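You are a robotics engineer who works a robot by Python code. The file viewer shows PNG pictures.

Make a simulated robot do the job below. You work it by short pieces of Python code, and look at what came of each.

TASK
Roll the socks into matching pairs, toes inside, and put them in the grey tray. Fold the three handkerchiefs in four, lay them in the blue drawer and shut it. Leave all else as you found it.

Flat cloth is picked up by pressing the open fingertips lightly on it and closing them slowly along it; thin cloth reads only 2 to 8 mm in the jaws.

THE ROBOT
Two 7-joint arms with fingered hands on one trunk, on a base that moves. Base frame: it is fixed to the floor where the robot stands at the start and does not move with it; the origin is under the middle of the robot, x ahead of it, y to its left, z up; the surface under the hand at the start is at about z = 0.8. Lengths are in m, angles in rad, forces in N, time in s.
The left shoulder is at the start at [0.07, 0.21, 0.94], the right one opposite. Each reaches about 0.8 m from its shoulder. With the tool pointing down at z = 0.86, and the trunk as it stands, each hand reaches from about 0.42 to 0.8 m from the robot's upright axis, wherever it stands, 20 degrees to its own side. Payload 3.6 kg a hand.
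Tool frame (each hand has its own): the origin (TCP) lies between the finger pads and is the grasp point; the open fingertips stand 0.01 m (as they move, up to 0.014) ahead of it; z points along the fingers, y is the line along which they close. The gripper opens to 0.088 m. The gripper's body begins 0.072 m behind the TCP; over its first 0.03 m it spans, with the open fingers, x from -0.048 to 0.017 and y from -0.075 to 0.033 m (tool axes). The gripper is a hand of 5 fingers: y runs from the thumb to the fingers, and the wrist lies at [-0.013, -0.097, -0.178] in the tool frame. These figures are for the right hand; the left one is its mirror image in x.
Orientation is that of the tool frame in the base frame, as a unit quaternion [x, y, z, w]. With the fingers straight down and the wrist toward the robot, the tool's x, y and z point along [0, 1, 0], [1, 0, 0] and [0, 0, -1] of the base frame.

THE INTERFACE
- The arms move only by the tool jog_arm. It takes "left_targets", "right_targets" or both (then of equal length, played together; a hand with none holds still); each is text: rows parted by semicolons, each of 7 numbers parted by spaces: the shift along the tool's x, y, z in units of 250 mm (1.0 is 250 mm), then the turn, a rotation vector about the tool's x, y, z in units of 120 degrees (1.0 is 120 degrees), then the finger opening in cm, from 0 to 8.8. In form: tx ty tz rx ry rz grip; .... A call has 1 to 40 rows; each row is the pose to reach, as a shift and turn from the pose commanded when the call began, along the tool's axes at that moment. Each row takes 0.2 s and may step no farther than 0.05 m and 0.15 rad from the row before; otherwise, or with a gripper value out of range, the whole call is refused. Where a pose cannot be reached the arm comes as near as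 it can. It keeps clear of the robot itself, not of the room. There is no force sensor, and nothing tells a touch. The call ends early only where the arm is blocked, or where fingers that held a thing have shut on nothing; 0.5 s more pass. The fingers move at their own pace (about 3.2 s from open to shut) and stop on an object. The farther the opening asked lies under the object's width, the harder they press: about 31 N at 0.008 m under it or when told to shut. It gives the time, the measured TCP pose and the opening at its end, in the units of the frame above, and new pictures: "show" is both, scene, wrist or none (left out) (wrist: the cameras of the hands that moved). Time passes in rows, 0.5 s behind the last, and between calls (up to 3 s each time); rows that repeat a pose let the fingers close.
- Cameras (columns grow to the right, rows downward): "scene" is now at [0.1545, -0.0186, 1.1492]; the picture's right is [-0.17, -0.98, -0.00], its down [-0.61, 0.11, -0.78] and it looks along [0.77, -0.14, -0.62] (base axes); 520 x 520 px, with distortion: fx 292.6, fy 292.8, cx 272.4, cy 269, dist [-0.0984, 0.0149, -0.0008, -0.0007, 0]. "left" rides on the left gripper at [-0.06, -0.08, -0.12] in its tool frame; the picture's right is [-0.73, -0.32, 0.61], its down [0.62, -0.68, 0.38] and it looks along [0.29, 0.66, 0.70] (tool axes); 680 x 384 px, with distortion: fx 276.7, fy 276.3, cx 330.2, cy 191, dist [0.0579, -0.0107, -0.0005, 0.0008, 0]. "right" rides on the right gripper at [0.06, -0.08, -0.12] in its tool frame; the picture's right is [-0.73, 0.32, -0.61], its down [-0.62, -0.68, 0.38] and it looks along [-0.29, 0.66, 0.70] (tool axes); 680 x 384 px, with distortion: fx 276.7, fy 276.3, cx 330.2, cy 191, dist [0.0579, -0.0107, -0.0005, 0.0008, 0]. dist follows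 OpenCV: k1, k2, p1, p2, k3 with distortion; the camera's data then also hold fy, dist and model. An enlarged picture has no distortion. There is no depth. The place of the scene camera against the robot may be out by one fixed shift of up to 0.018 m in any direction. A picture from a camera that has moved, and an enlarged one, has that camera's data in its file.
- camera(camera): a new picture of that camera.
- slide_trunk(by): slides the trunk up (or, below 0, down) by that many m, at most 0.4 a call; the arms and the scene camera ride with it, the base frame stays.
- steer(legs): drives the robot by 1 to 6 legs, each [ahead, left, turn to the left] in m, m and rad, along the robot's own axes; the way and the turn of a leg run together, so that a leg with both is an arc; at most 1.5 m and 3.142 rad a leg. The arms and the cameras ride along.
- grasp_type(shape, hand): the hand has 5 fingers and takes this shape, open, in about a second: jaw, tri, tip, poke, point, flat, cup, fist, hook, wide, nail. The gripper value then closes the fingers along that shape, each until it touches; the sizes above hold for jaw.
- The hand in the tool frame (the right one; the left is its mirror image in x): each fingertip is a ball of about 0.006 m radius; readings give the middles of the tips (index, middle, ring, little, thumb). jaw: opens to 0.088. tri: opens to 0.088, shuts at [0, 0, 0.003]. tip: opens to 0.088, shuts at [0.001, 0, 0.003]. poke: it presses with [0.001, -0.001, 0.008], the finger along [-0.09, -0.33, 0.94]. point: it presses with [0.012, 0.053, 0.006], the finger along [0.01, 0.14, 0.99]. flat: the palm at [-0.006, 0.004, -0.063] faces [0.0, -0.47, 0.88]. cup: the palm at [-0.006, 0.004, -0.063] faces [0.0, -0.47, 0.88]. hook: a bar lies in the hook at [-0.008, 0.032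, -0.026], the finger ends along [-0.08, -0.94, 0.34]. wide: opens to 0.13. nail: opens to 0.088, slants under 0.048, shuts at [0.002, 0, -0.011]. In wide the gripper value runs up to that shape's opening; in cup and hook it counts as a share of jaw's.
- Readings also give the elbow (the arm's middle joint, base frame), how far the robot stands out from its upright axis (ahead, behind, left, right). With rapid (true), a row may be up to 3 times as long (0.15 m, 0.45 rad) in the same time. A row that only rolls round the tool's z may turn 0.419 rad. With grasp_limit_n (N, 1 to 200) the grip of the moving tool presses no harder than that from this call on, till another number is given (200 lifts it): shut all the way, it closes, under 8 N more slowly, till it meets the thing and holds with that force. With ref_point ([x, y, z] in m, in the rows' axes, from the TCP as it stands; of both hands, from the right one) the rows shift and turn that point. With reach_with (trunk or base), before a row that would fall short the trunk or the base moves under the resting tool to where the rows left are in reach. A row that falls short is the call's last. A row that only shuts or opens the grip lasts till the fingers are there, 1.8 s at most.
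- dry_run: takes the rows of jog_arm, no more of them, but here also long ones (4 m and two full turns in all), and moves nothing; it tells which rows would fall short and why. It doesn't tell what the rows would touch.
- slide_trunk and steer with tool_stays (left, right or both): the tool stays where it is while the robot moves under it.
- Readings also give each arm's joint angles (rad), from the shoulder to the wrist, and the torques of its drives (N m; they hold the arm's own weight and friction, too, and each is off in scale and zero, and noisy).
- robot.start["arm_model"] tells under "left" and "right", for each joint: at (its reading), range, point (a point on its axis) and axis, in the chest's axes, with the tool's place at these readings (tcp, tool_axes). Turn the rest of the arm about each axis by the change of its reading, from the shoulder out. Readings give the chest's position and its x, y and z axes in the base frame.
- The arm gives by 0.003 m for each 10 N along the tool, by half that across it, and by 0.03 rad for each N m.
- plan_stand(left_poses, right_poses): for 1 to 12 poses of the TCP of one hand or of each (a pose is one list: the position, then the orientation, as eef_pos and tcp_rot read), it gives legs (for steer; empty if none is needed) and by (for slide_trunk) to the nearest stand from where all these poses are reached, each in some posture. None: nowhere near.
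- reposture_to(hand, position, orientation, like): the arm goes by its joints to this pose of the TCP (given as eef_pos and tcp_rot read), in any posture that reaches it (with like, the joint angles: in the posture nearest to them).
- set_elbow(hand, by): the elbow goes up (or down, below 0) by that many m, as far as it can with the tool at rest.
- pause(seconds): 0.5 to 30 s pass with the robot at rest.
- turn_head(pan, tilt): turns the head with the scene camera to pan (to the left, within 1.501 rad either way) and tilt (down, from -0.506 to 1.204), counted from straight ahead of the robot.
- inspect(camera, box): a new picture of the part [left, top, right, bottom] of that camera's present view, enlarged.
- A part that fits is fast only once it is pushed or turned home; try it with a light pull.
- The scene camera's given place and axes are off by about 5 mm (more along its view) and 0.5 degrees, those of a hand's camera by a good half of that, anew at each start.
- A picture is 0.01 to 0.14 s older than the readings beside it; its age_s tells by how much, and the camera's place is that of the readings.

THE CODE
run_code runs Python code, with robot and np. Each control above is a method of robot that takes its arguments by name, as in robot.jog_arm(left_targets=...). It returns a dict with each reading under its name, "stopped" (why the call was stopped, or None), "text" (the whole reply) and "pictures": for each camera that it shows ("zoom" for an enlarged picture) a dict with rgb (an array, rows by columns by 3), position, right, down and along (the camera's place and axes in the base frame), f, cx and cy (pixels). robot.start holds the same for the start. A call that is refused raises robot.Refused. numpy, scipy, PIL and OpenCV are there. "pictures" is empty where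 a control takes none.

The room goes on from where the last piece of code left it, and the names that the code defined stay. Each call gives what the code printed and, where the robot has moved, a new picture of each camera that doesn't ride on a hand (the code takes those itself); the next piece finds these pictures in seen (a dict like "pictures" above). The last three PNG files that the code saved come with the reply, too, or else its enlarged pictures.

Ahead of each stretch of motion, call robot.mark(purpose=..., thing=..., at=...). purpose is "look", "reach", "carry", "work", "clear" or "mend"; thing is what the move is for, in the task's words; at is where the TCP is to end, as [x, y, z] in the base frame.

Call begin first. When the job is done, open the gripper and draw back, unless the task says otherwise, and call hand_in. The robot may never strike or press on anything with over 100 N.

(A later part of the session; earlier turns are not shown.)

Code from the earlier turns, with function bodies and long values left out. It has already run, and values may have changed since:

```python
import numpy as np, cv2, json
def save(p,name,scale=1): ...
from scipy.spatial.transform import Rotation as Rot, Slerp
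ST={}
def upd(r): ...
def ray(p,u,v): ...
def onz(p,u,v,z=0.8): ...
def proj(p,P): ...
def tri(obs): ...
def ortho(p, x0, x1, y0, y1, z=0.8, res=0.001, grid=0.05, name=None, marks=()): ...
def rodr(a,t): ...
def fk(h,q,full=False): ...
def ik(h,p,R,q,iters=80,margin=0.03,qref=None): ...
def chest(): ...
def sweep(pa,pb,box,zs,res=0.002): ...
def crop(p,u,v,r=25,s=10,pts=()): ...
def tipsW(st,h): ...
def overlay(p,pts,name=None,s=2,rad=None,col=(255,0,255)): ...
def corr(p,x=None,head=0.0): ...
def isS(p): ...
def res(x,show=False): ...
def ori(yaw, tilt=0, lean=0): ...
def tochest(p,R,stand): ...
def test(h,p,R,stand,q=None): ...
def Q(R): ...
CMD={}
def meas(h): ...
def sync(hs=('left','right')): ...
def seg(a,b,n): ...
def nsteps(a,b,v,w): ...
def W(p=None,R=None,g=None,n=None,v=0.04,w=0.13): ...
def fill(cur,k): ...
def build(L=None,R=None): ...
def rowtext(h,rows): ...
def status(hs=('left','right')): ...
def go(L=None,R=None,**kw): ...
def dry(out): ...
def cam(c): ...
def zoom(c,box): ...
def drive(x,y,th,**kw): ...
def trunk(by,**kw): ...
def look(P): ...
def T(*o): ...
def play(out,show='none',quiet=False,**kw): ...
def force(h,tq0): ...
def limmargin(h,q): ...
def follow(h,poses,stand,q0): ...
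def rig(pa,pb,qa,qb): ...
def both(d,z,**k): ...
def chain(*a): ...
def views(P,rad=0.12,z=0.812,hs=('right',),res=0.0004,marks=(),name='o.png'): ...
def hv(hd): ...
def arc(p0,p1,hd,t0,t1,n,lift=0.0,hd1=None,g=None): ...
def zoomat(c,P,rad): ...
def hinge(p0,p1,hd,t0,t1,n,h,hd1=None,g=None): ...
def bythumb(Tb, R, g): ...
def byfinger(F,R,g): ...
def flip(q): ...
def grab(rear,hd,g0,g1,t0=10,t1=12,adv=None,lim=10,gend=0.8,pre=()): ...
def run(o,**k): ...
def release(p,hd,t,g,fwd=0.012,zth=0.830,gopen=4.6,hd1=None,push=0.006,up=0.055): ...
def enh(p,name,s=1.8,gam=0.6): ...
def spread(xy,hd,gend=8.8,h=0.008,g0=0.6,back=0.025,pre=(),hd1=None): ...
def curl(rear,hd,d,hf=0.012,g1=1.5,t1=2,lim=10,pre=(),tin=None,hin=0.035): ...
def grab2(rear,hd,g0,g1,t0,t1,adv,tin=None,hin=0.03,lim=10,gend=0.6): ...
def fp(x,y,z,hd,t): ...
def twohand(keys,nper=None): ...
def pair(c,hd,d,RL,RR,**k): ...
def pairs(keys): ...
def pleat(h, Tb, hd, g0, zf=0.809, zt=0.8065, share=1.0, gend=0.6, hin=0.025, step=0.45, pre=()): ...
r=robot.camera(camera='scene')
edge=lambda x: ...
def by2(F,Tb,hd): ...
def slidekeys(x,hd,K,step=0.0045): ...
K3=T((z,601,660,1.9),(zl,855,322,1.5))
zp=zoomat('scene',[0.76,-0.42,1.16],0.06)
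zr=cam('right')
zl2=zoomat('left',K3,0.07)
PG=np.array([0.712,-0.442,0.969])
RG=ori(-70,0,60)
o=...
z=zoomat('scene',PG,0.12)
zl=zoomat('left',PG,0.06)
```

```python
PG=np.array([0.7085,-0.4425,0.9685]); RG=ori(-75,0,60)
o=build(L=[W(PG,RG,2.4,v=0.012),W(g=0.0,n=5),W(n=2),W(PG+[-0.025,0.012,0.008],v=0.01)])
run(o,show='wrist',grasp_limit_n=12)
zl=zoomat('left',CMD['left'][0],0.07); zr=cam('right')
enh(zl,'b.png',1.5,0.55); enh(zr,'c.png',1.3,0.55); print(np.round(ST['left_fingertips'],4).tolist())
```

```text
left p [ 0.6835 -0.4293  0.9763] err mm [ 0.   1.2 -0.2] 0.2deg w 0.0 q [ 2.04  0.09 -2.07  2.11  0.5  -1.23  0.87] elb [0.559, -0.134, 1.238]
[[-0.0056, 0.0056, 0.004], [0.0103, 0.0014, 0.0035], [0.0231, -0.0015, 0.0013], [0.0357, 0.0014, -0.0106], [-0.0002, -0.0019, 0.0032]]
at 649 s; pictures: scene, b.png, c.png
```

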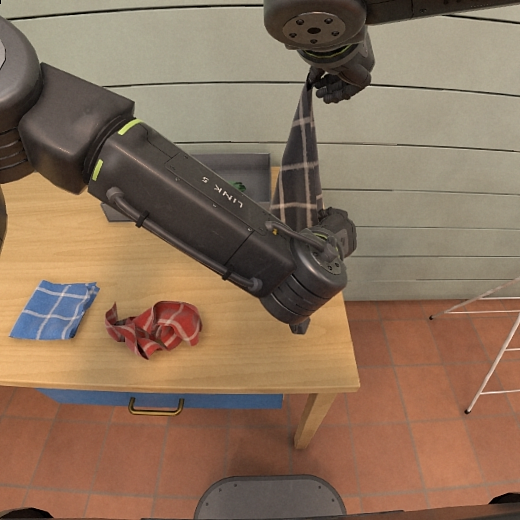

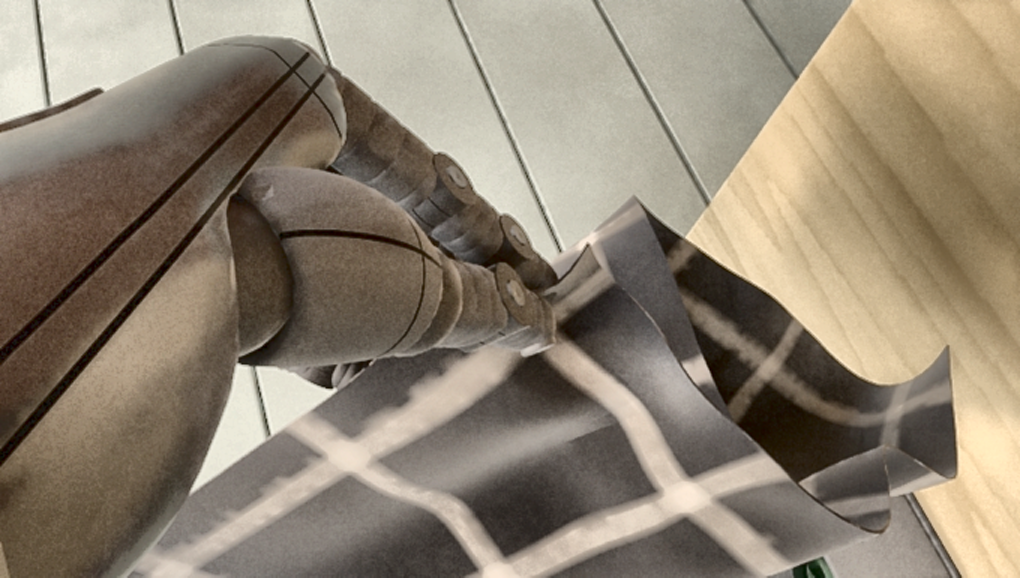

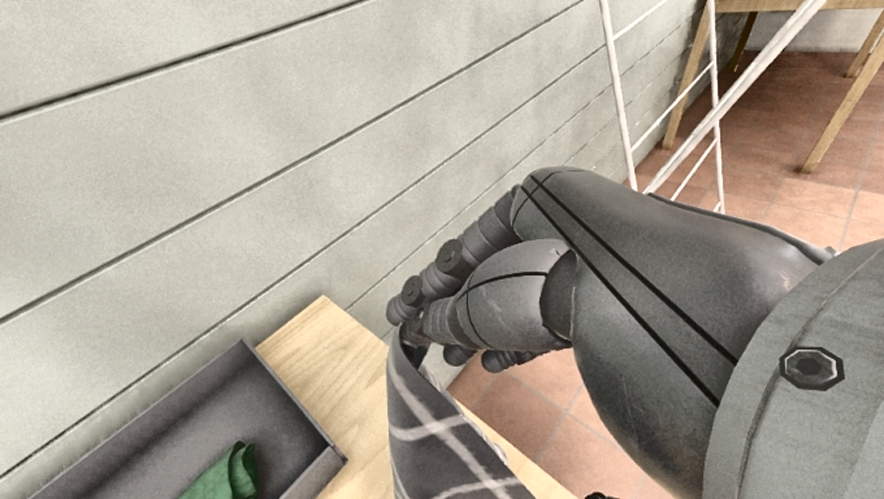

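```python
def level(c1,hd,D,RL,RR,N=14):
    pl0,pr0=CMD['left'][0].copy(),CMD['right'][0].copy()
    c0=(pl0+pr0)/2; d0=pl0-pr0; c1=np.array(c1,float); d1=D*hv(hd); Ls=[];Rs=[]
    slL=Slerp([0,1],Rot.from_matrix([CMD['left'][1],RL])); slR=Slerp([0,1],Rot.from_matrix([CMD['right'][1],RR]))
    for s in np.arange(1,N+1)/N:
        e=(1-np.cos(np.pi*s))/2; d=d0*(1-e)+d1*e; d*=(np.linalg.norm(d0)*(1-e)+D*e-0.008*np.sin(np.pi*e))/np.linalg.norm(d); c=c0+(c1-c0)*e
        Ls.append(W(c+d/2,slL(e).as_matrix(),w=0.149)); Rs.append(W(c-d/2,slR(e).as_matrix(),w=0.149))
    return build(L=Ls,R=Rs)
robot.mark(purpose='work',thing='black handkerchief',at=[0.77,-0.52,1.10])
RLa=ori(-76,30,10); RRa=ori(20,8,45); D=0.224
run(level([0.78,-0.409,1.10],86.5,D,RLa,RRa),show='wrist')
upd(robot.pause(seconds=1.0))
z=zoomat('scene',[0.78,-0.41,0.98],0.21); zr=cam('right'); zl=cam('left')
enh(z,'a.png',1.9,0.6); enh(zl,'b.png',1.3,0.6); enh(zr,'c.png',1.3,0.6)
```

```text
left p [ 0.7871 -0.2959  1.0997] err mm [ 0.3  1.3 -0.3] 0.3deg w 0.0 q [ 2.4   0.55 -2.53  1.62  0.58  0.51  1.33] elb [0.485, 0.014, 1.294]
right p [ 0.7724 -0.5204  1.1001] err mm [-0.8  0.4  0.1] 0.1deg w 0.0 q [ 1.86  0.97 -1.7   1.48  2.43 -0.84  0.1 ] elb [0.439, -0.788, 1.163]
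at 655 s; pictures: scene, a.png, b.png, c.png
```

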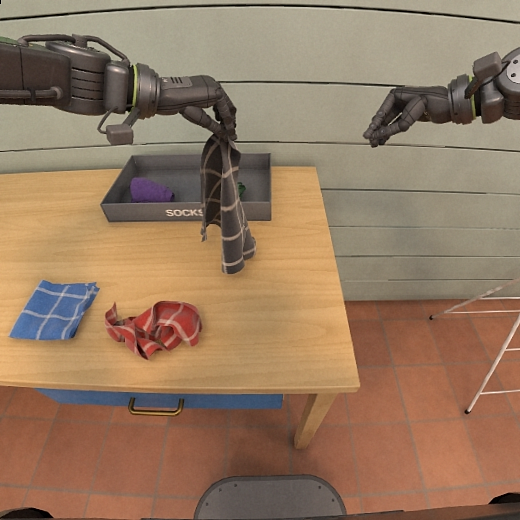

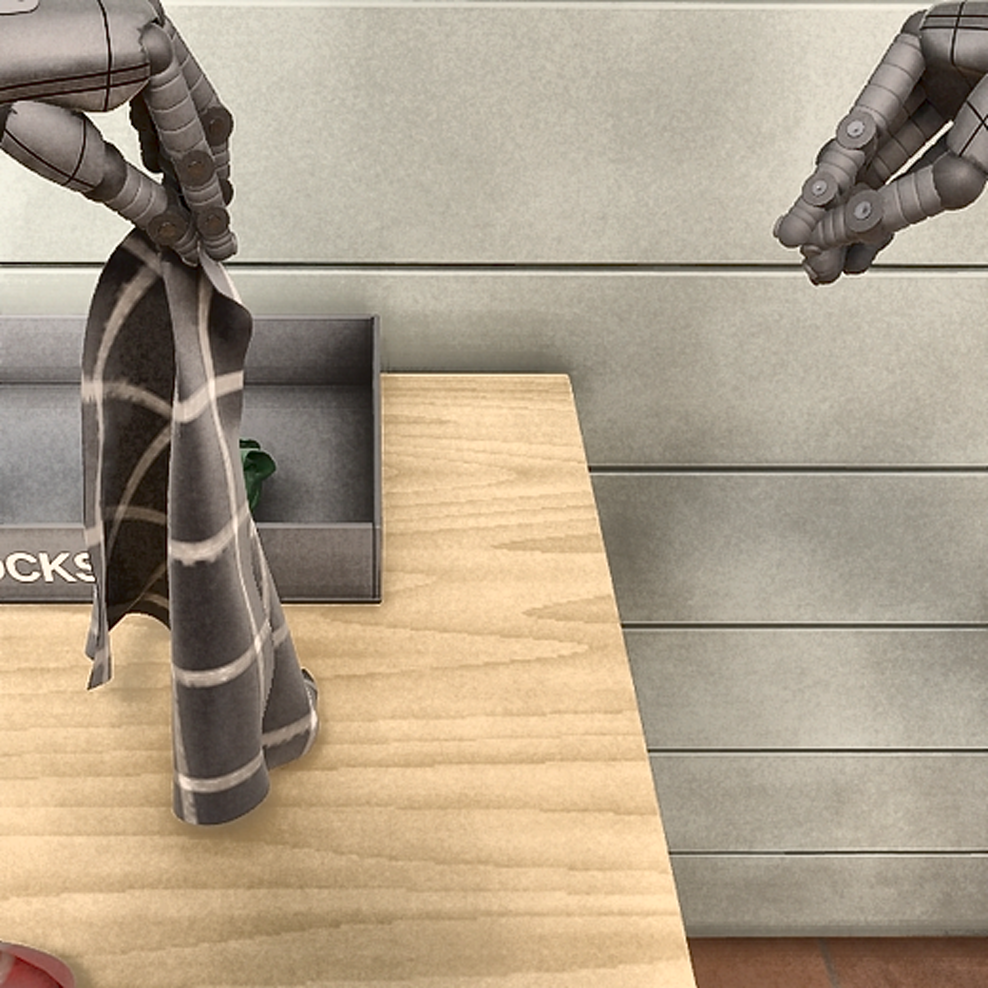

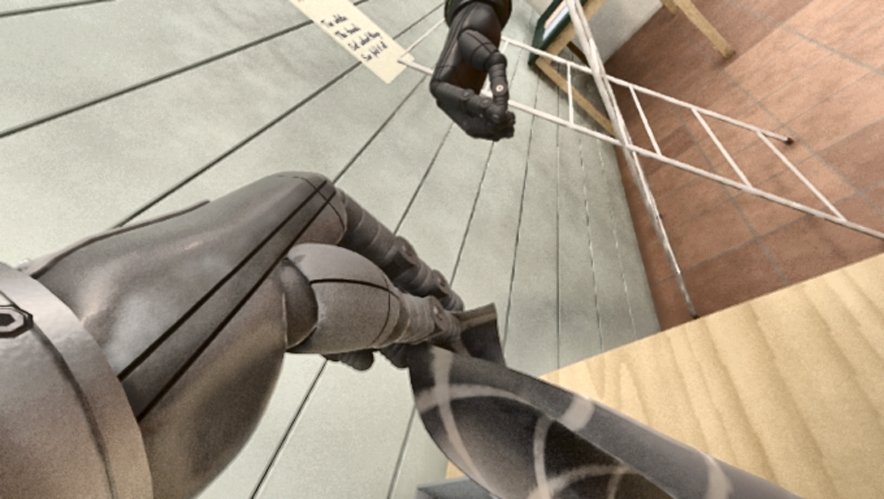

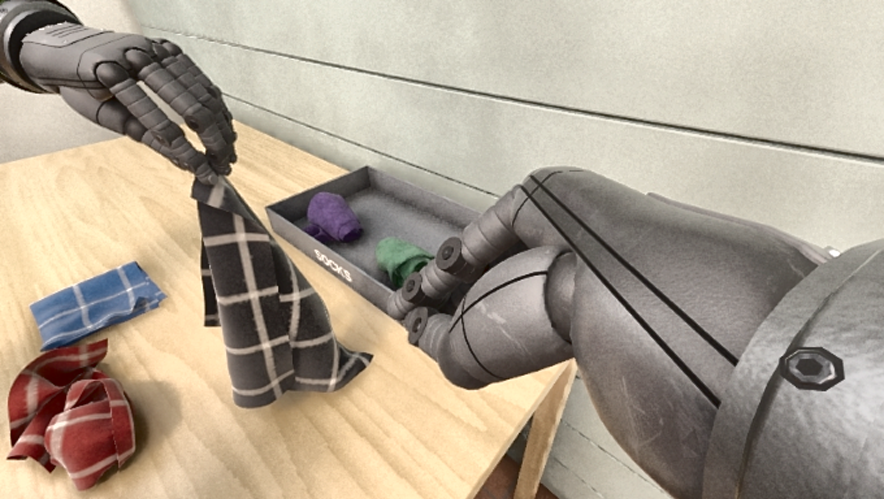

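```python
robot.mark(purpose='mend',thing='black handkerchief',at=[0.75,-0.47,0.96])
o=build(L=[W(np.array([0.78,-0.30,1.14]),ori(-70,25,10),v=0.012),W(np.array([0.77,-0.305,1.175]),ori(-60,20,15),v=0.012)],
        R=[W(np.array([0.76,-0.50,1.03]),ori(15,5,52),2.0),W(np.array([0.745,-0.48,0.955]),ori(10,5,60),3.5)])
run(o,show='wrist')
upd(robot.pause(seconds=3.0))
z=zoomat('scene',[0.77,-0.31,0.99],0.2); zr=cam('right'); zl=cam('left')
enh(z,'a.png',1.9,0.55); enh(zl,'b.png',1.3,0.55); enh(zr,'c.png',1.5,0.55)
```

```text
left p [ 0.7697 -0.3037  1.1743] err mm [-0.3  1.3 -0.7] 0.1deg w 0.0 q [ 2.71  0.39 -2.56  1.72 -0.14  0.29  2.36] elb [0.425, -0.026, 1.364]
right p [ 0.7447 -0.4793  0.9546] err mm [-0.3  0.7 -0.4] 0.2deg w 0.0329 q [ 1.38  1.06 -1.58  1.74  2.48 -0.4   0.04] elb [0.421, -0.803, 1.076]
at 661 s; pictures: scene, a.png, b.png, c.png
```

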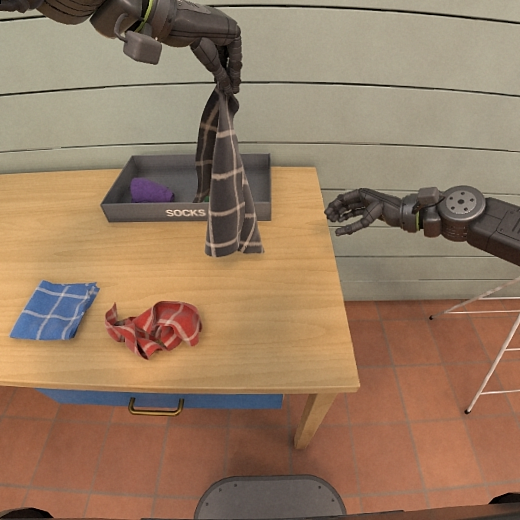

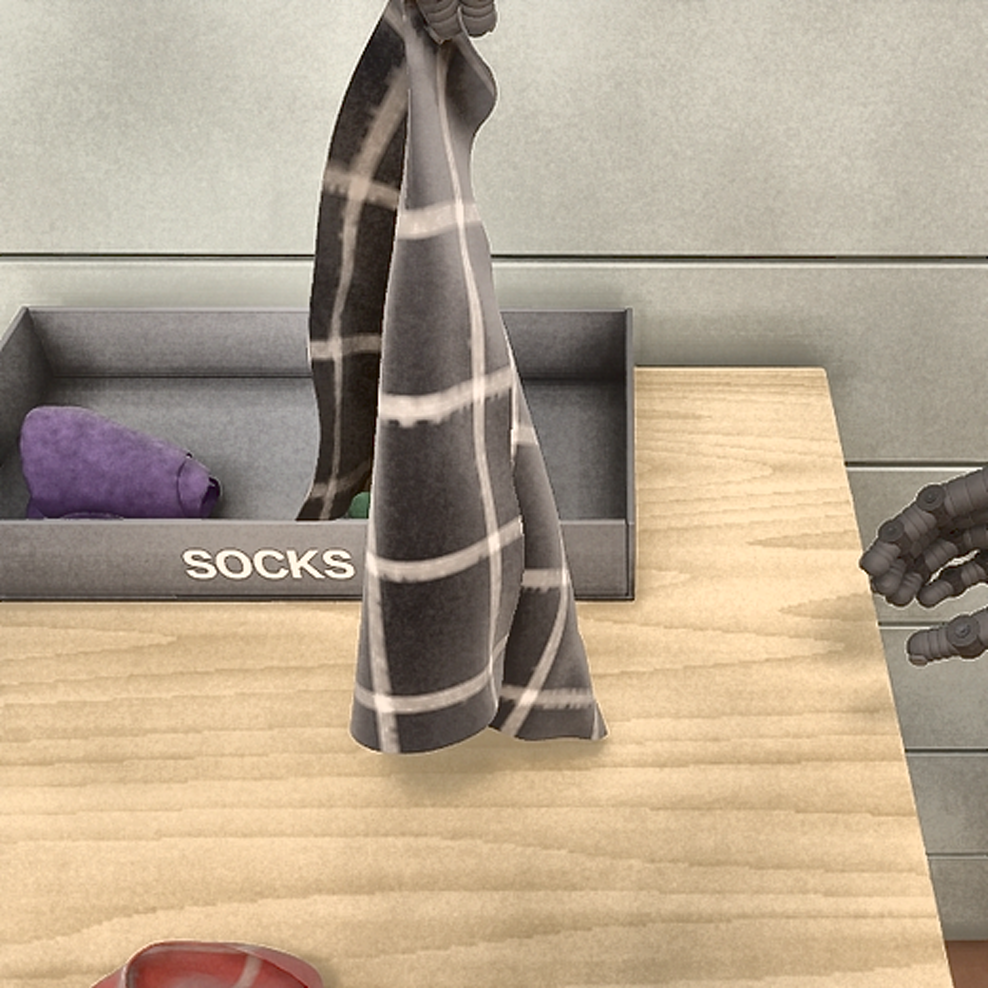

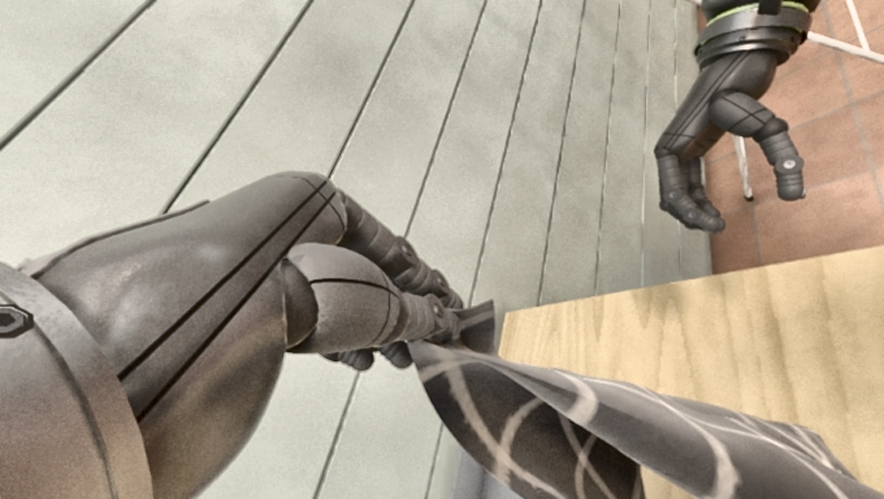

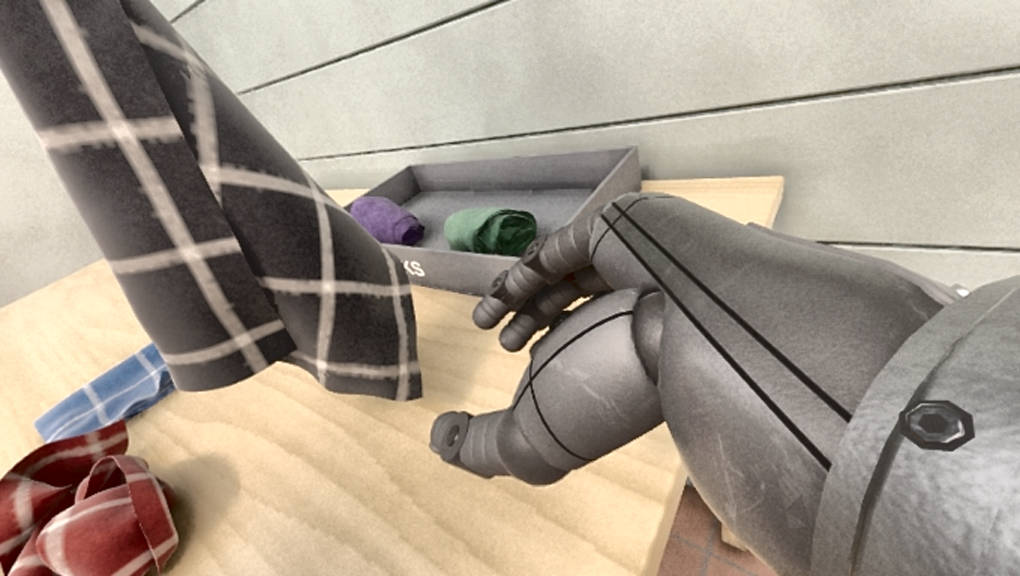

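```python
z2=zoomat('scene',[0.73,-0.33,0.95],0.07); zr2=zoomat('right',[0.74,-0.33,0.95],0.07)
enh(z2,'a.png',1.6,0.5); enh(zr2,'b.png',1.5,0.5)
print('cross'); T((z,490,677,1.9),(zr,243,340,1.5))
print('edge 19.5'); T((z,521,525,1.9),(zr,238,245,1.5))
print('cross 19.5'); T((z,492,543,1.9),(zr,196,256,1.5))
print('edge 13.5'); T((z,513,377,1.9),(zr,180,127,1.5))
print('body cross low'); T((z,527,695,1.9),(zr,322,368,1.5))
print('body cross 2'); T((z,565,577,1.9),(zr,329,286,1.5))
```

```text
cross
[ 0.7307 -0.2991  0.939 ] [1.6 1.6]
edge 19.5
[ 0.7574 -0.3165  0.9938] [0.7 0.7]
cross 19.5
[ 0.7409 -0.3052  0.9973] [1. 1.]
edge 13.5
[ 0.769  -0.3175  1.0532] [0.1 0.1]
body cross low
[ 0.7546 -0.3137  0.899 ] [2.9 2.9]
body cross 2
[ 0.7798 -0.3332  0.9492] [0.4 0.4]
at 661 s; pictures: a.png, b.png
```

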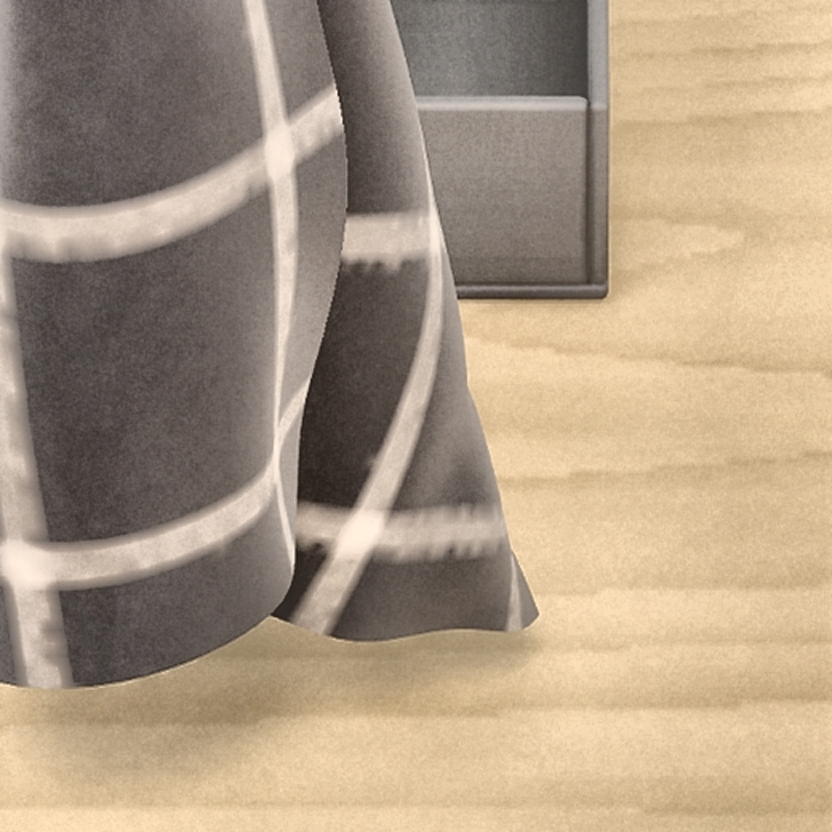

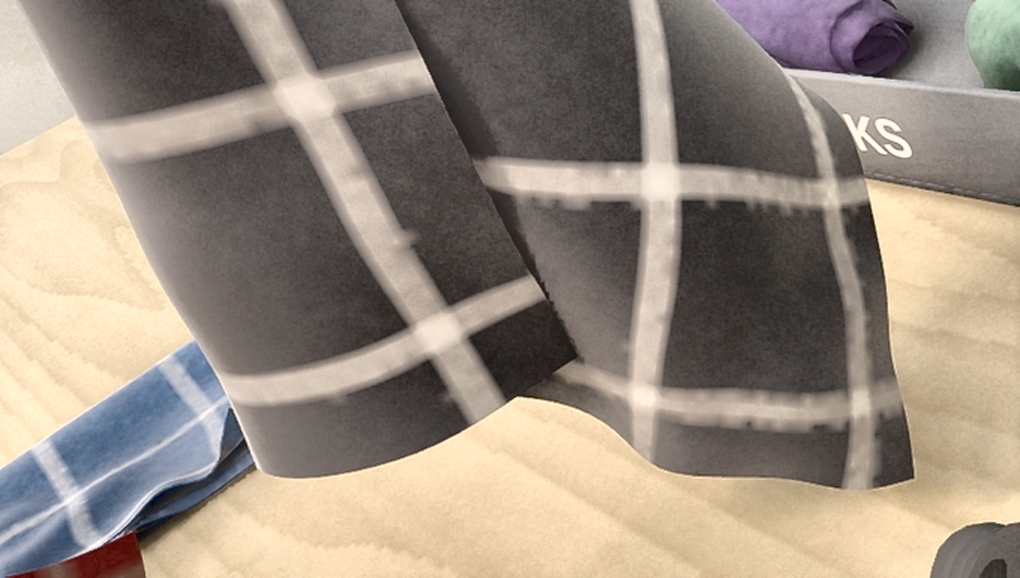

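```python
o=build(L=[W(n=1),W(np.array([0.765,-0.31,1.18]),ori(-15,12,-15),w=0.11),W(np.array([0.76,-0.315,1.18]),ori(35,5,-40),w=0.10)])
run(o,show='wrist',grasp_limit_n=30)
upd(robot.pause(seconds=3.5))
z=zoomat('scene',[0.76,-0.32,0.99],0.2); zr=cam('right'); zl=cam('left')
enh(z,'a.png',1.9,0.55); enh(zl,'b.png',1.3,0.55); enh(zr,'c.png',1.5,0.55); print(np.round(ST['left_fingertips'],4).tolist())
```

```text
left hand would fall short: row 5, 6, 7, 8, 9, 10, 11, 12, 13, 14, 15, 16, 17, 18, 19 (row 5: joint 3, 7 at its end (1 is at the shoulder); short by 0.002 m and 0.07 rad; another posture of the arm reaches the last pose; with reach_with the robot looks for a place from which the rows are in reach)
left fingertips at the last pose, as now bent (base frame): [[0.768, -0.316, 1.18], [0.759, -0.308, 1.171], [0.75, -0.3, 1.164], [0.743, -0.284, 1.166], [0.76, -0.316, 1.178]]
Traceback (most recent call last):
  File "code183", line 2, in <module>
    run(o,show='wrist',grasp_limit_n=30)
    ~~~^^^^^^^^^^^^^^^^^^^^^^^^^^^^^^^^^
  File "code39", line 3, in run
    if 'every row' not in r['text']: print(r['text']); raise RuntimeError('reach')
                                                       ^^^^^^^^^^^^^^^^^^^^^^^^^^^
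RuntimeError: reach
at 661 s; pictures: scene
```

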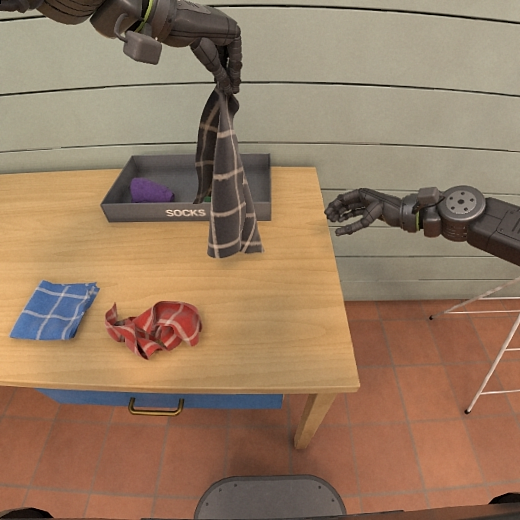

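```python
def curstand():
    x,y,th=ST['robot x, y, heading']; return (x,y,th,ST['chest position'][2])
def nullpath(h,q,sign,n=40,step=0.05):
    p,R=fk(h,q); out=[]; prev=None
    for i in range(n):
        pp,RR,P,A=fk(h,q,True); J=np.vstack([np.cross(A,pp-P).T,A.T]); v=np.linalg.svd(J)[2][-1]
        if prev is None:
            e=fk(h,q+1e-3*v,True)[2][3,2]-P[3,2]; v=v*np.sign(e)*sign
        else: v=v*np.sign(v@prev)
        prev=v; q,e1,e2=ik(h,p,R,q+step*v,margin=0.0); out.append((q.copy(),fk(h,q,True)[2][3,2],e1))
    return out
q0=np.array(ST['left_joint angles']); print(fk('left',q0,True)[2][3,2]+ST['chest position'][2])
for q,ez,e in nullpath('left',q0,-1,60,0.08)[::5]: print(q.round(2),round(ez+ST['chest position'][2],3),round(e*1000,1))
```

```text
1.3647358237856495
[ 2.71  0.4  -2.55  1.71 -0.2   0.3   2.41] 1.363 0.0
[ 2.66  0.46 -2.46  1.71 -0.49  0.32  2.65] 1.351 0.0
[ 2.59  0.53 -2.34  1.71 -0.78  0.38  2.88] 1.335 0.0
[ 2.52  0.58 -2.24  1.71 -0.96  0.44  3.  ] 1.32 0.0
[ 2.52  0.58 -2.24  1.71 -0.96  0.44  3.  ] 1.32 0.0
[ 2.52  0.58 -2.24  1.71 -0.96  0.44  3.  ] 1.32 0.0
[ 2.52  0.58 -2.24  1.71 -0.96  0.44  3.  ] 1.32 0.0
[ 2.52  0.58 -2.24  1.71 -0.96  0.44  3.  ] 1.32 0.0
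[ 2.52  0.58 -2.24  1.71 -0.96  0.44  3.  ] 1.32 0.0
[ 2.52  0.58 -2.24  1.71 -0.96  0.44  3.  ] 1.32 0.0
[ 2.52  0.58 -2.24  1.71 -0.96  0.44  3.  ] 1.32 0.0
[ 2.52  0.58 -2.24  1.71 -0.96  0.44  3.  ] 1.32 0.0
at 661 s; pictures: none, as the robot has not moved
```

```python
def ok(o):
    h=list(o); r=robot.dry_run(**{x+'_targets':rowtext(x,[o[x][i] for i in np.unique(np.linspace(0,len(o[x])-1,min(len(o[x]),40)).round().astype(int))]) for x in h})
    return 'every row' in r['text'], r['text'].split('\n')[0][:170]
for mid in [(-60,-5,15),(-60,0,35),(-45,0,25),(-40,-5,10),(-60,-15,0),(-30,10,30)]:
    for end in [(35,5,-40),(20,10,-20)]:
        o=build(L=[W(np.array([0.765,-0.31,1.175]),ori(*mid),w=0.11),W(np.array([0.76,-0.315,1.175]),ori(*end),w=0.10)])
        Qs,E=follow('left',[(k[0],k[1]) for k in o['left']],curstand(),q0)
        print(mid,end,ok(o),Qs[-1].round(2),round(E.max()*1000,1))
```

```text
(-60, -5, 15) (35, 5, -40) (False, 'left hand would fall short: row 9, 10, 11, 12, 13, 14, 15, 16, 17, 18, 19, 20, 21, 22, 23 (row 9: joint 3, 7 at its end (1 is at the shoulder); short by 0.001 m and 0.087') [ 2.84  0.15 -2.54  1.87  1.65 -0.61  2.41] 117.8
(-60, -5, 15) (20, 10, -20) (False, 'left hand would fall short: row 9, 10, 11, 12, 13, 14, 15, 16, 17, 18, 19 (row 9: joint 3, 7 at its end (1 is at the shoulder); short by 0.002 m and 0.14 rad; another pos') [ 2.81  0.1  -2.53  1.73  1.94 -0.69  1.73] 155.8
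(-60, 0, 35) (35, 5, -40) (False, 'left hand would fall short: row 7, 8, 9, 10, 11, 12, 13, 14, 15, 16, 17, 18, 19, 20, 21, 22, 23, 24, 25 (row 7: joint 3, 7 at its end (1 is at the shoulder); short by 0.0') [ 2.84  0.15 -2.54  1.87  1.65 -0.61  2.41] 141.7
(-60, 0, 35) (20, 10, -20) (False, 'left hand would fall short: row 7, 8, 9, 10, 11, 12, 13, 14, 15, 16, 17, 18, 19, 20, 21 (row 7: joint 3, 7 at its end (1 is at the shoulder); short by 0.001 m and 0.105 r') [ 2.81  0.11 -2.52  1.73  1.94 -0.7   1.73] 172.7
(-45, 0, 25) (35, 5, -40) (False, 'left hand would fall short: row 5, 6, 7, 8, 9, 10, 11, 12, 13, 14, 15, 16, 17, 18, 19, 20, 21, 22 (row 5: joint 3, 7 at its end (1 is at the shoulder); short by 0.003 m a') [ 2.84  0.15 -2.54  1.87  1.65 -0.61  2.41] 149.9
(-45, 0, 25) (20, 10, -20) (False, 'left hand would fall short: row 5, 6, 7, 8, 9, 10, 11, 12, 13, 14, 15, 16, 17, 18, 19 (row 5: joint 3, 7 at its end (1 is at the shoulder); short by 0.003 m and 0.105 rad') [ 2.81  0.1  -2.53  1.73  1.94 -0.69  1.73] 177.1
(-40, -5, 10) (35, 5, -40) (False, 'left hand would fall short: row 7, 8, 9, 10, 11, 12, 13, 14, 15, 16, 17, 18, 19, 20, 21, 22 (row 7: joint 3, 7 at its end (1 is at the shoulder); short by 0.001 m and 0.0') [ 2.84  0.15 -2.54  1.87  1.65 -0.62  2.41] 137.8
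(-40, -5, 10) (20, 10, -20) (False, 'left hand would fall short: row 7, 8, 9, 10, 11, 12, 13, 14, 15, 16, 17, 18 (row 7: joint 3, 7 at its end (1 is at the shoulder); short by 0.001 m and 0.087 rad; another ') [ 2.81  0.1  -2.53  1.73  1.94 -0.69  1.73] 165.7
(-60, -15, 0) (35, 5, -40) (False, 'left hand would fall short: row 13, 14, 15, 16, 17, 18, 19, 20, 21, 22, 23, 24, 25, 26 (row 13: joint 3, 7 at its end (1 is at the shoulder); short by 0.001 m and 0.105 r') [ 2.84  0.15 -2.54  1.87  1.65 -0.62  2.41] 130.4
(-60, -15, 0) (20, 10, -20) (False, 'left hand would fall short: row 13, 14, 15, 16, 17, 18, 19, 20, 21, 22, 23 (row 13: joint 3, 7 at its end (1 is at the shoulder); short by 0.002 m and 0.122 rad; another ') [ 2.81  0.1  -2.53  1.73  1.94 -0.69  1.73] 154.9
(-30, 10, 30) (35, 5, -40) (False, 'left hand would fall short: row 3, 4, 5, 6, 7, 8, 9, 10, 11, 12, 13, 14, 15, 16, 17, 18, 19, 20, 21, 22, 23 (row 3: joint 3, 7 at its end (1 is at the shoulder); short by') [ 2.84  0.15 -2.54  1.87  1.65 -0.61  2.41] 187.2
(-30, 10, 30) (20, 10, -20) (False, 'left hand would fall short: row 3, 4, 5, 6, 7, 8, 9, 10, 11, 12, 13, 14, 15, 16, 17, 18, 19 (row 3: joint 3, 7 at its end (1 is at the shoulder); short by 0.003 m and 0.1') [ 2.81  0.11 -2.52  1.73  1.93 -0.7   1.73] 198.6
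at 661 s; pictures: scene
```

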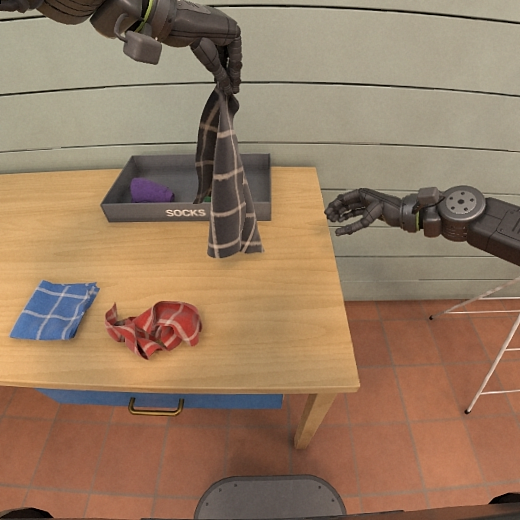

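```python
st=curstand(); C=Rot.from_euler('z',st[2]).as_matrix(); org=np.array([st[0],st[1],st[3]])
for tgt in [(-15,12,-15),(10,8,-28),(35,5,-40)]:
    Pt=np.array([0.76,-0.315,1.18]); qt,e1,e2=test('left',Pt,ori(*tgt),st,q=[2.1,0.6,-1.7,1.8,1.6,-0.8,1.0])
    path=[fk('left',q0+(qt-q0)*s) for s in np.linspace(0,1,7)]
    print(tgt,qt.round(2),round(e1*1000,1),round(e2,3))
    print('   ',[(C@p+org).round(2).tolist() for p,R in path])
    print('   ',[int(np.degrees(np.arctan2((C@R)[1,1],(C@R)[0,1]))) for p,R in path])
    Qs,E=follow('left',[(s[0],s[1]) for s in seg([Pt,ori(*tgt),0],[Pt,ori(45,5,-45),0],8)],st,qt); print('   on:',Qs[-1].round(2),E.max().round(4))
```

```text
(-15, 12, -15) [ 2.22  0.6  -1.75  1.69  1.58 -0.99  1.05] 0.0 0.0
    [[0.77, -0.3, 1.18], [0.78, -0.35, 1.22], [0.79, -0.36, 1.25], [0.81, -0.36, 1.26], [0.81, -0.34, 1.24], [0.8, -0.33, 1.21], [0.76, -0.32, 1.18]]
    [-60, -58, -47, -30, -17, -12, -14]
   on: [ 2.31  0.46 -1.85  1.89  1.18 -1.38  2.53] 0.0
(10, 8, -28) [ 2.27  0.58 -1.8   1.77  1.42 -1.08  1.67] 0.1 0.0
    [[0.77, -0.3, 1.18], [0.77, -0.35, 1.21], [0.79, -0.37, 1.24], [0.8, -0.36, 1.26], [0.8, -0.35, 1.24], [0.79, -0.33, 1.22], [0.76, -0.32, 1.18]]
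    [-60, -53, -37, -16, 0, 7, 9]
   on: [ 2.33  0.46 -1.86  1.89  1.19 -1.37  2.54] 0.0
(35, 5, -40) [ 2.28  0.52 -1.8   1.86  1.24 -1.29  2.29] 0.0 0.0
    [[0.77, -0.3, 1.18], [0.77, -0.35, 1.21], [0.78, -0.37, 1.24], [0.79, -0.37, 1.25], [0.8, -0.36, 1.24], [0.79, -0.34, 1.22], [0.76, -0.31, 1.18]]
    [-60, -49, -28, -3, 15, 26, 35]
   on: [ 2.31  0.47 -1.84  1.89  1.18 -1.38  2.53] 0.0
at 661 s; pictures: none, as the robot has not moved
```

```python
play(build(L=[W(n=1)]),grasp_limit_n=30); print(np.round(ST['left_fingertips'],4).tolist())
Pt=np.array([0.76,-0.315,1.18]); Rt=ori(35,5,-40)
r=upd(robot.reposture_to(hand='left',position=Pt.tolist(),orientation=Rot.from_matrix(Rt).as_quat().tolist(),like=[2.28,0.52,-1.8,1.86,1.24,-1.29,2.29])); print(r['stopped'])
CMD['left']=[Pt,Rt,0.0]; status()
upd(robot.pause(seconds=4.0)); sync(['left']); CMD['left'][2]=0.0
z=zoomat('scene',[0.76,-0.32,0.99],0.2); zr=cam('right'); zl=cam('left')
enh(z,'a.png',1.9,0.55); enh(zl,'b.png',1.3,0.55); enh(zr,'c.png',1.5,0.55)
```

```text
left p [ 0.7701 -0.3045  1.1746] err mm [ 0.1  0.5 -0.4] 0.1deg w 0.0 q [ 2.71  0.39 -2.56  1.71 -0.14  0.3   2.36] elb [0.425, -0.027, 1.364]
[[-0.0061, 0.0059, 0.0052], [0.0087, 0.001, 0.0042], [0.0231, -0.0015, 0.0013], [0.0351, 0.0005, -0.0112], [-0.0005, 0.0016, 0.0027]]
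Traceback (most recent call last):
  File "code187", line 3, in <module>
    r=upd(robot.reposture_to(hand='left',position=Pt.tolist(),orientation=Rot.from_matrix(Rt).as_quat().tolist(),like=[2.28,0.52,-1.8,1.86,1.24,-1.29,2.29])); print(r['stopped'])
          ~~~~~~~~~~~~~~~~~~^^^^^^^^^^^^^^^^^^^^^^^^^^^^^^^^^^^^^^^^^^^^^^^^^^^^^^^^^^^^^^^^^^^^^^^^^^^^^^^^^^^^^^^^^^^^^^^^^^^^^^^^^^^^^^^^^^^^^^^^^^^^^^^^
Refused: it found no way there; nothing moved
at 662 s; pictures: scene
```

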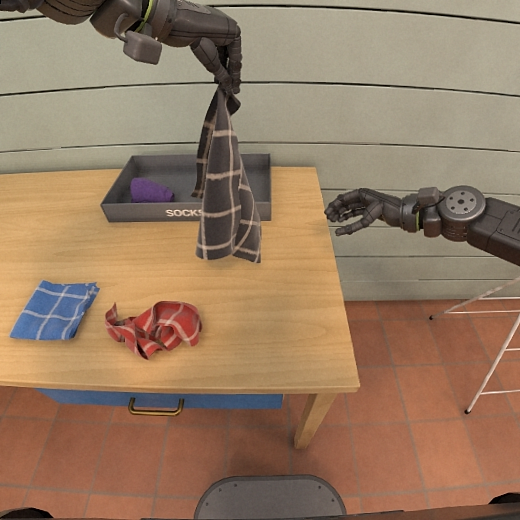

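```python
q0=np.array(ST['left_joint angles'])
for tgt,qt in [((35,5,-40),[2.28,0.52,-1.8,1.86,1.24,-1.29,2.29]),((10,8,-28),[2.27,0.58,-1.8,1.77,1.42,-1.08,1.67]),((-15,12,-15),[2.22,0.6,-1.75,1.69,1.58,-0.99,1.05])]:
    path=[fk('left',q0+(np.array(qt)-q0)*s) for s in np.linspace(0,1,19)[1:]]
    for k in (1.0,0.4):
        ks=[W(Pt+k*(C@p+org-Pt),C@R,w=0.149) for p,R in path]
        o=build(L=ks); print(tgt,k,len(o['left']),ok(o))
z=zoomat('scene',[0.76,-0.32,0.99],0.2); zr=cam('right'); zl=zoomat('left',CMD['left'][0],0.05)
enh(z,'a.png',1.9,0.55); enh(zl,'b.png',1.3,0.55); enh(zr,'c.png',1.5,0.55)
```

```text
(35, 5, -40) 1.0 18 (True, 'every row is in reach')
(35, 5, -40) 0.4 18 (True, 'every row is in reach')
(10, 8, -28) 1.0 18 (True, 'every row is in reach')
(10, 8, -28) 0.4 18 (True, 'every row is in reach')
(-15, 12, -15) 1.0 18 (True, 'every row is in reach')
(-15, 12, -15) 0.4 18 (True, 'every row is in reach')
at 665 s; pictures: scene, a.png, b.png, c.png
```

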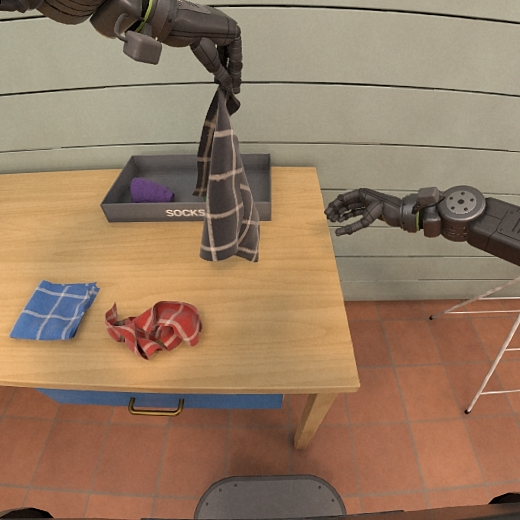

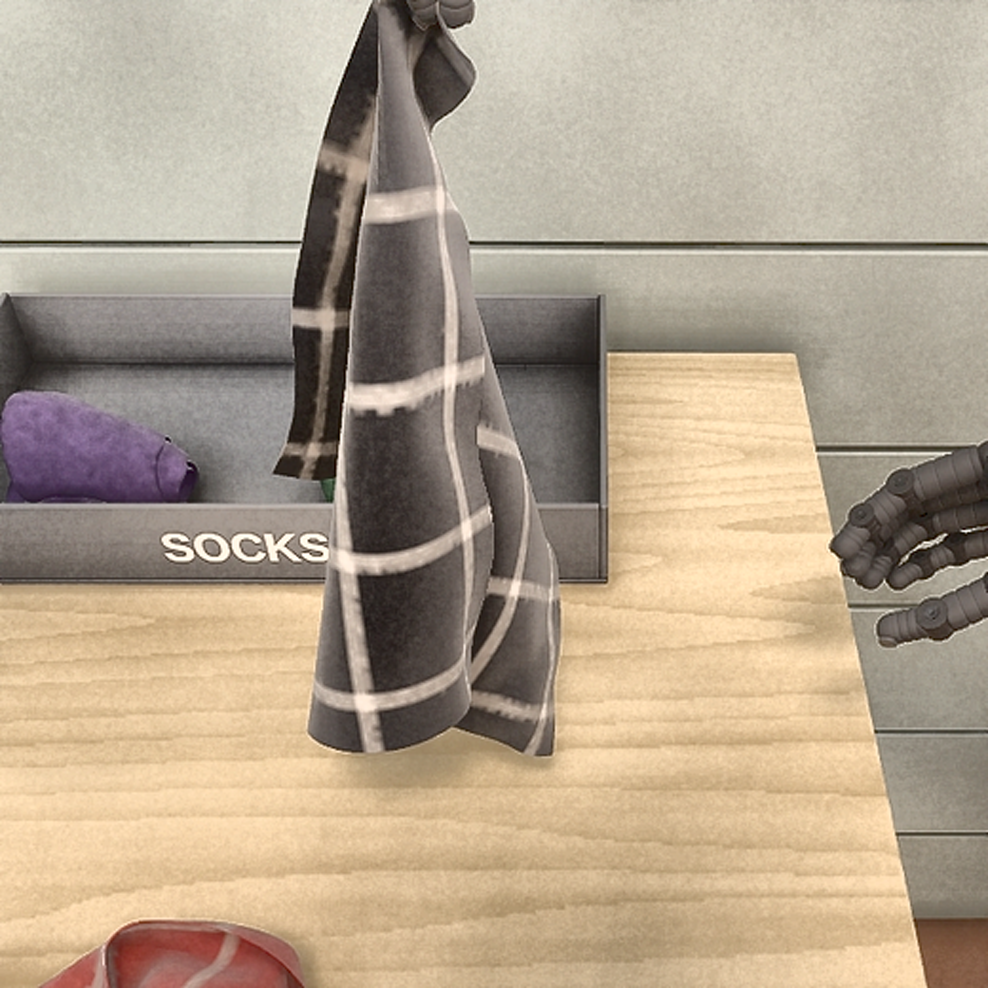

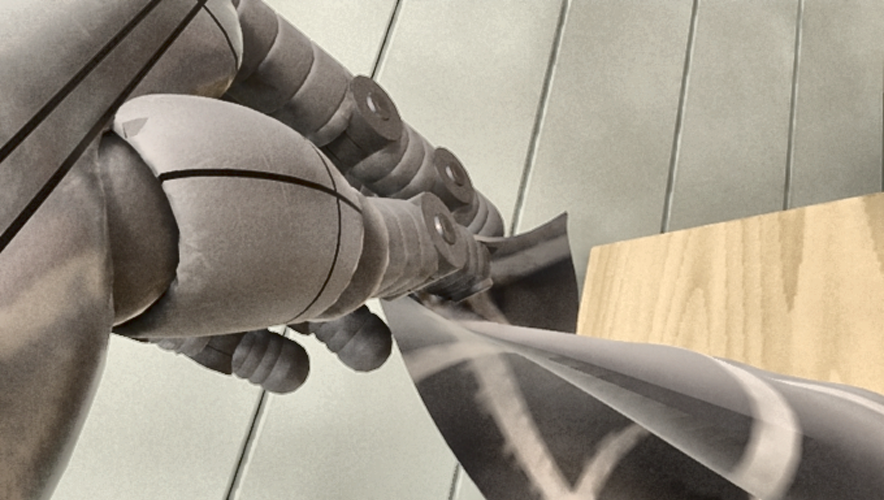

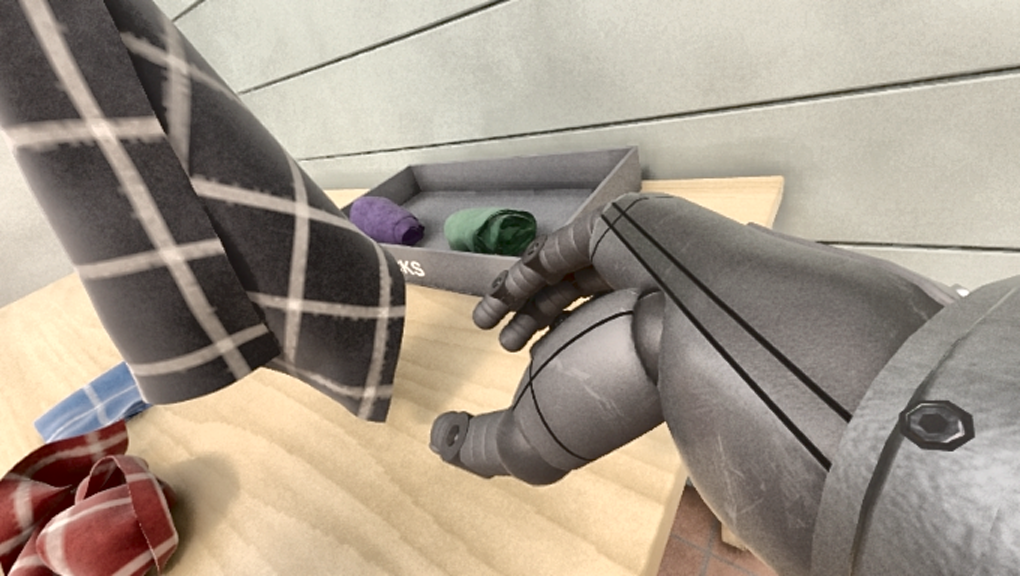

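```python
qt=np.array([2.31,0.47,-1.84,1.89,1.18,-1.36,2.5]); path=[fk('left',q0+(qt-q0)*s) for s in np.linspace(0,1,23)[1:]]
ks=[W(Pt+0.3*(C@p+org-Pt),C@R,w=0.149) for p,R in path]
run(build(L=ks),show='wrist',grasp_limit_n=20)
upd(robot.pause(seconds=4.0))
z=zoomat('scene',[0.76,-0.32,0.99],0.2); zr=cam('right'); zl=cam('left')
enh(z,'a.png',1.9,0.55); enh(zl,'b.png',1.3,0.55); enh(zr,'c.png',1.5,0.55)
```

```text
left p [ 0.759  -0.3158  1.1796] err mm [-0.4  0.4 -0.3] 0.2deg w 0.0 q [ 2.48  0.44 -2.02  1.91  1.26 -1.21  2.55] elb [0.472, -0.023, 1.329]
at 674 s; pictures: scene, a.png, b.png, c.png
```

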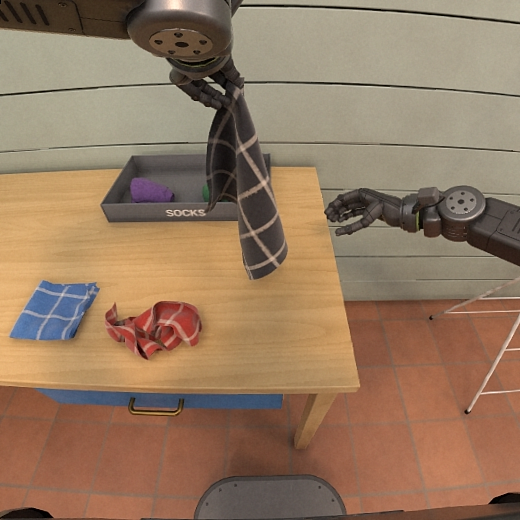

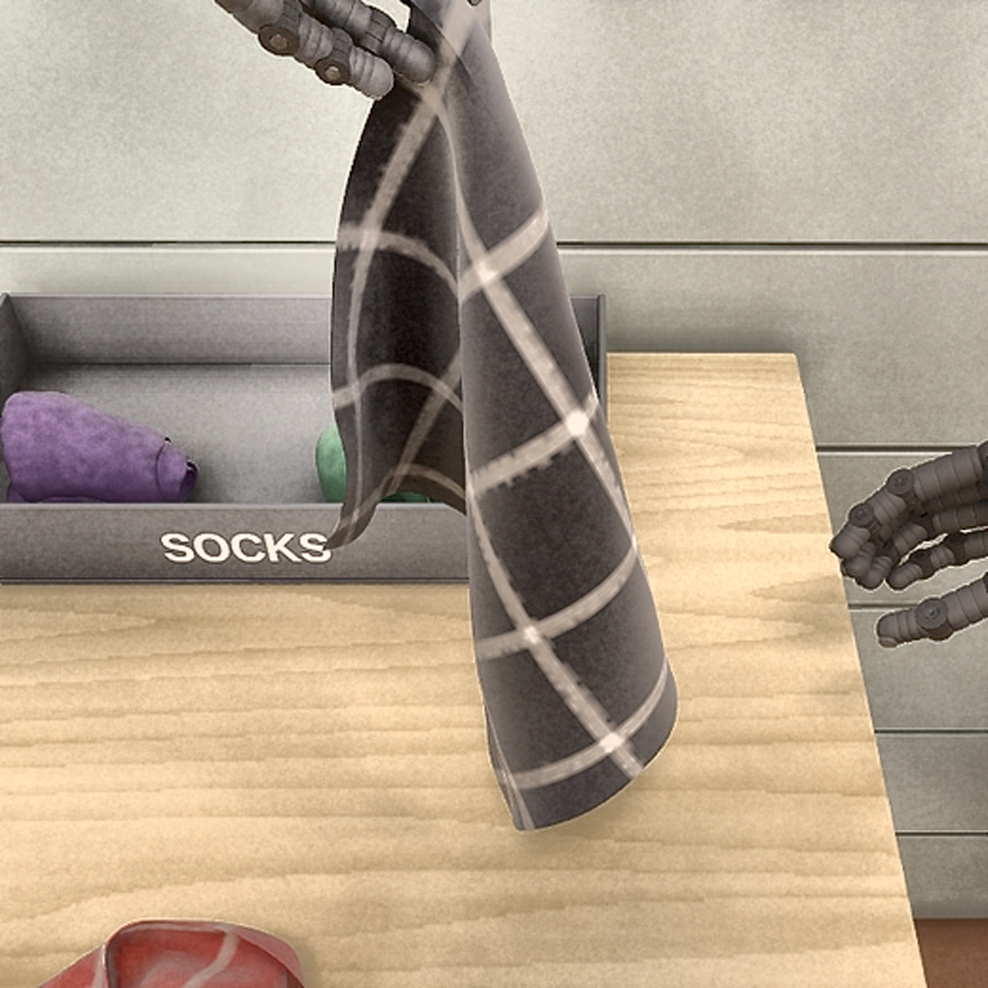

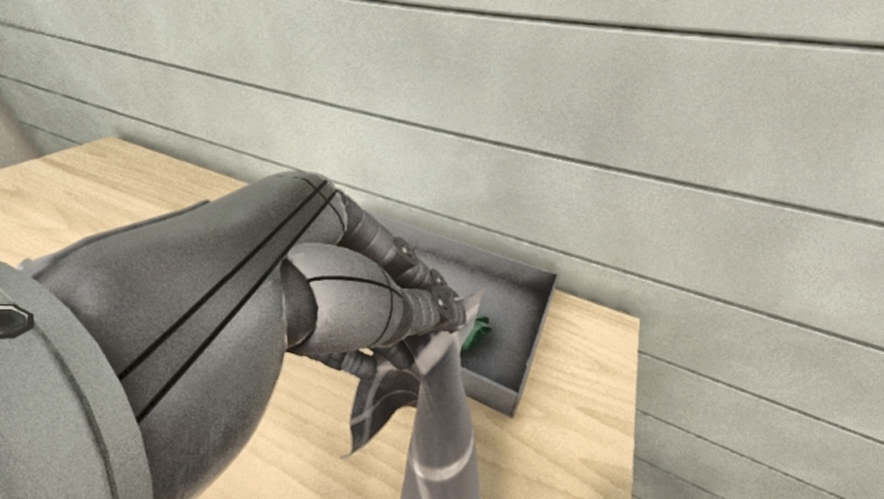

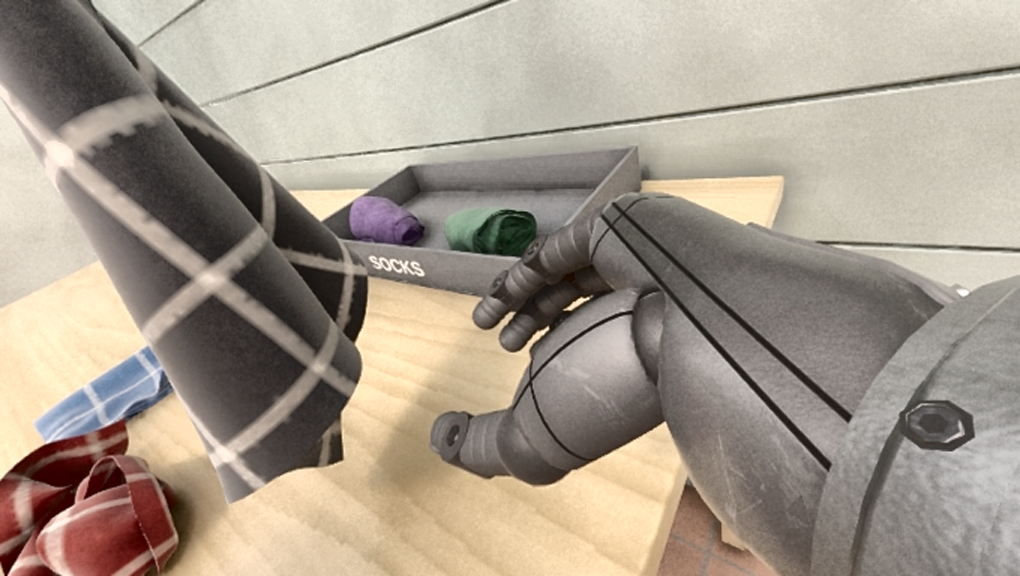

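```python
z2=zoomat('scene',[0.79,-0.27,0.96],0.06); zl2=zoomat('left',[0.79,-0.27,0.96],0.06)
enh(z2,'a.png',1.6,0.5); enh(zl2,'b.png',1.5,0.5)
print('tip'); T((z,330,549,1.9),(zl,348,456,1.3))
print('valley'); T((z,400,500,1.9),(zl,400,405,1.3))
```

```text
tip
[ 0.7549 -0.2485  0.9789] [1.5 1.5]
valley
[ 0.8177 -0.2676  0.9588] [3. 3.]
at 674 s; pictures: a.png, b.png
```

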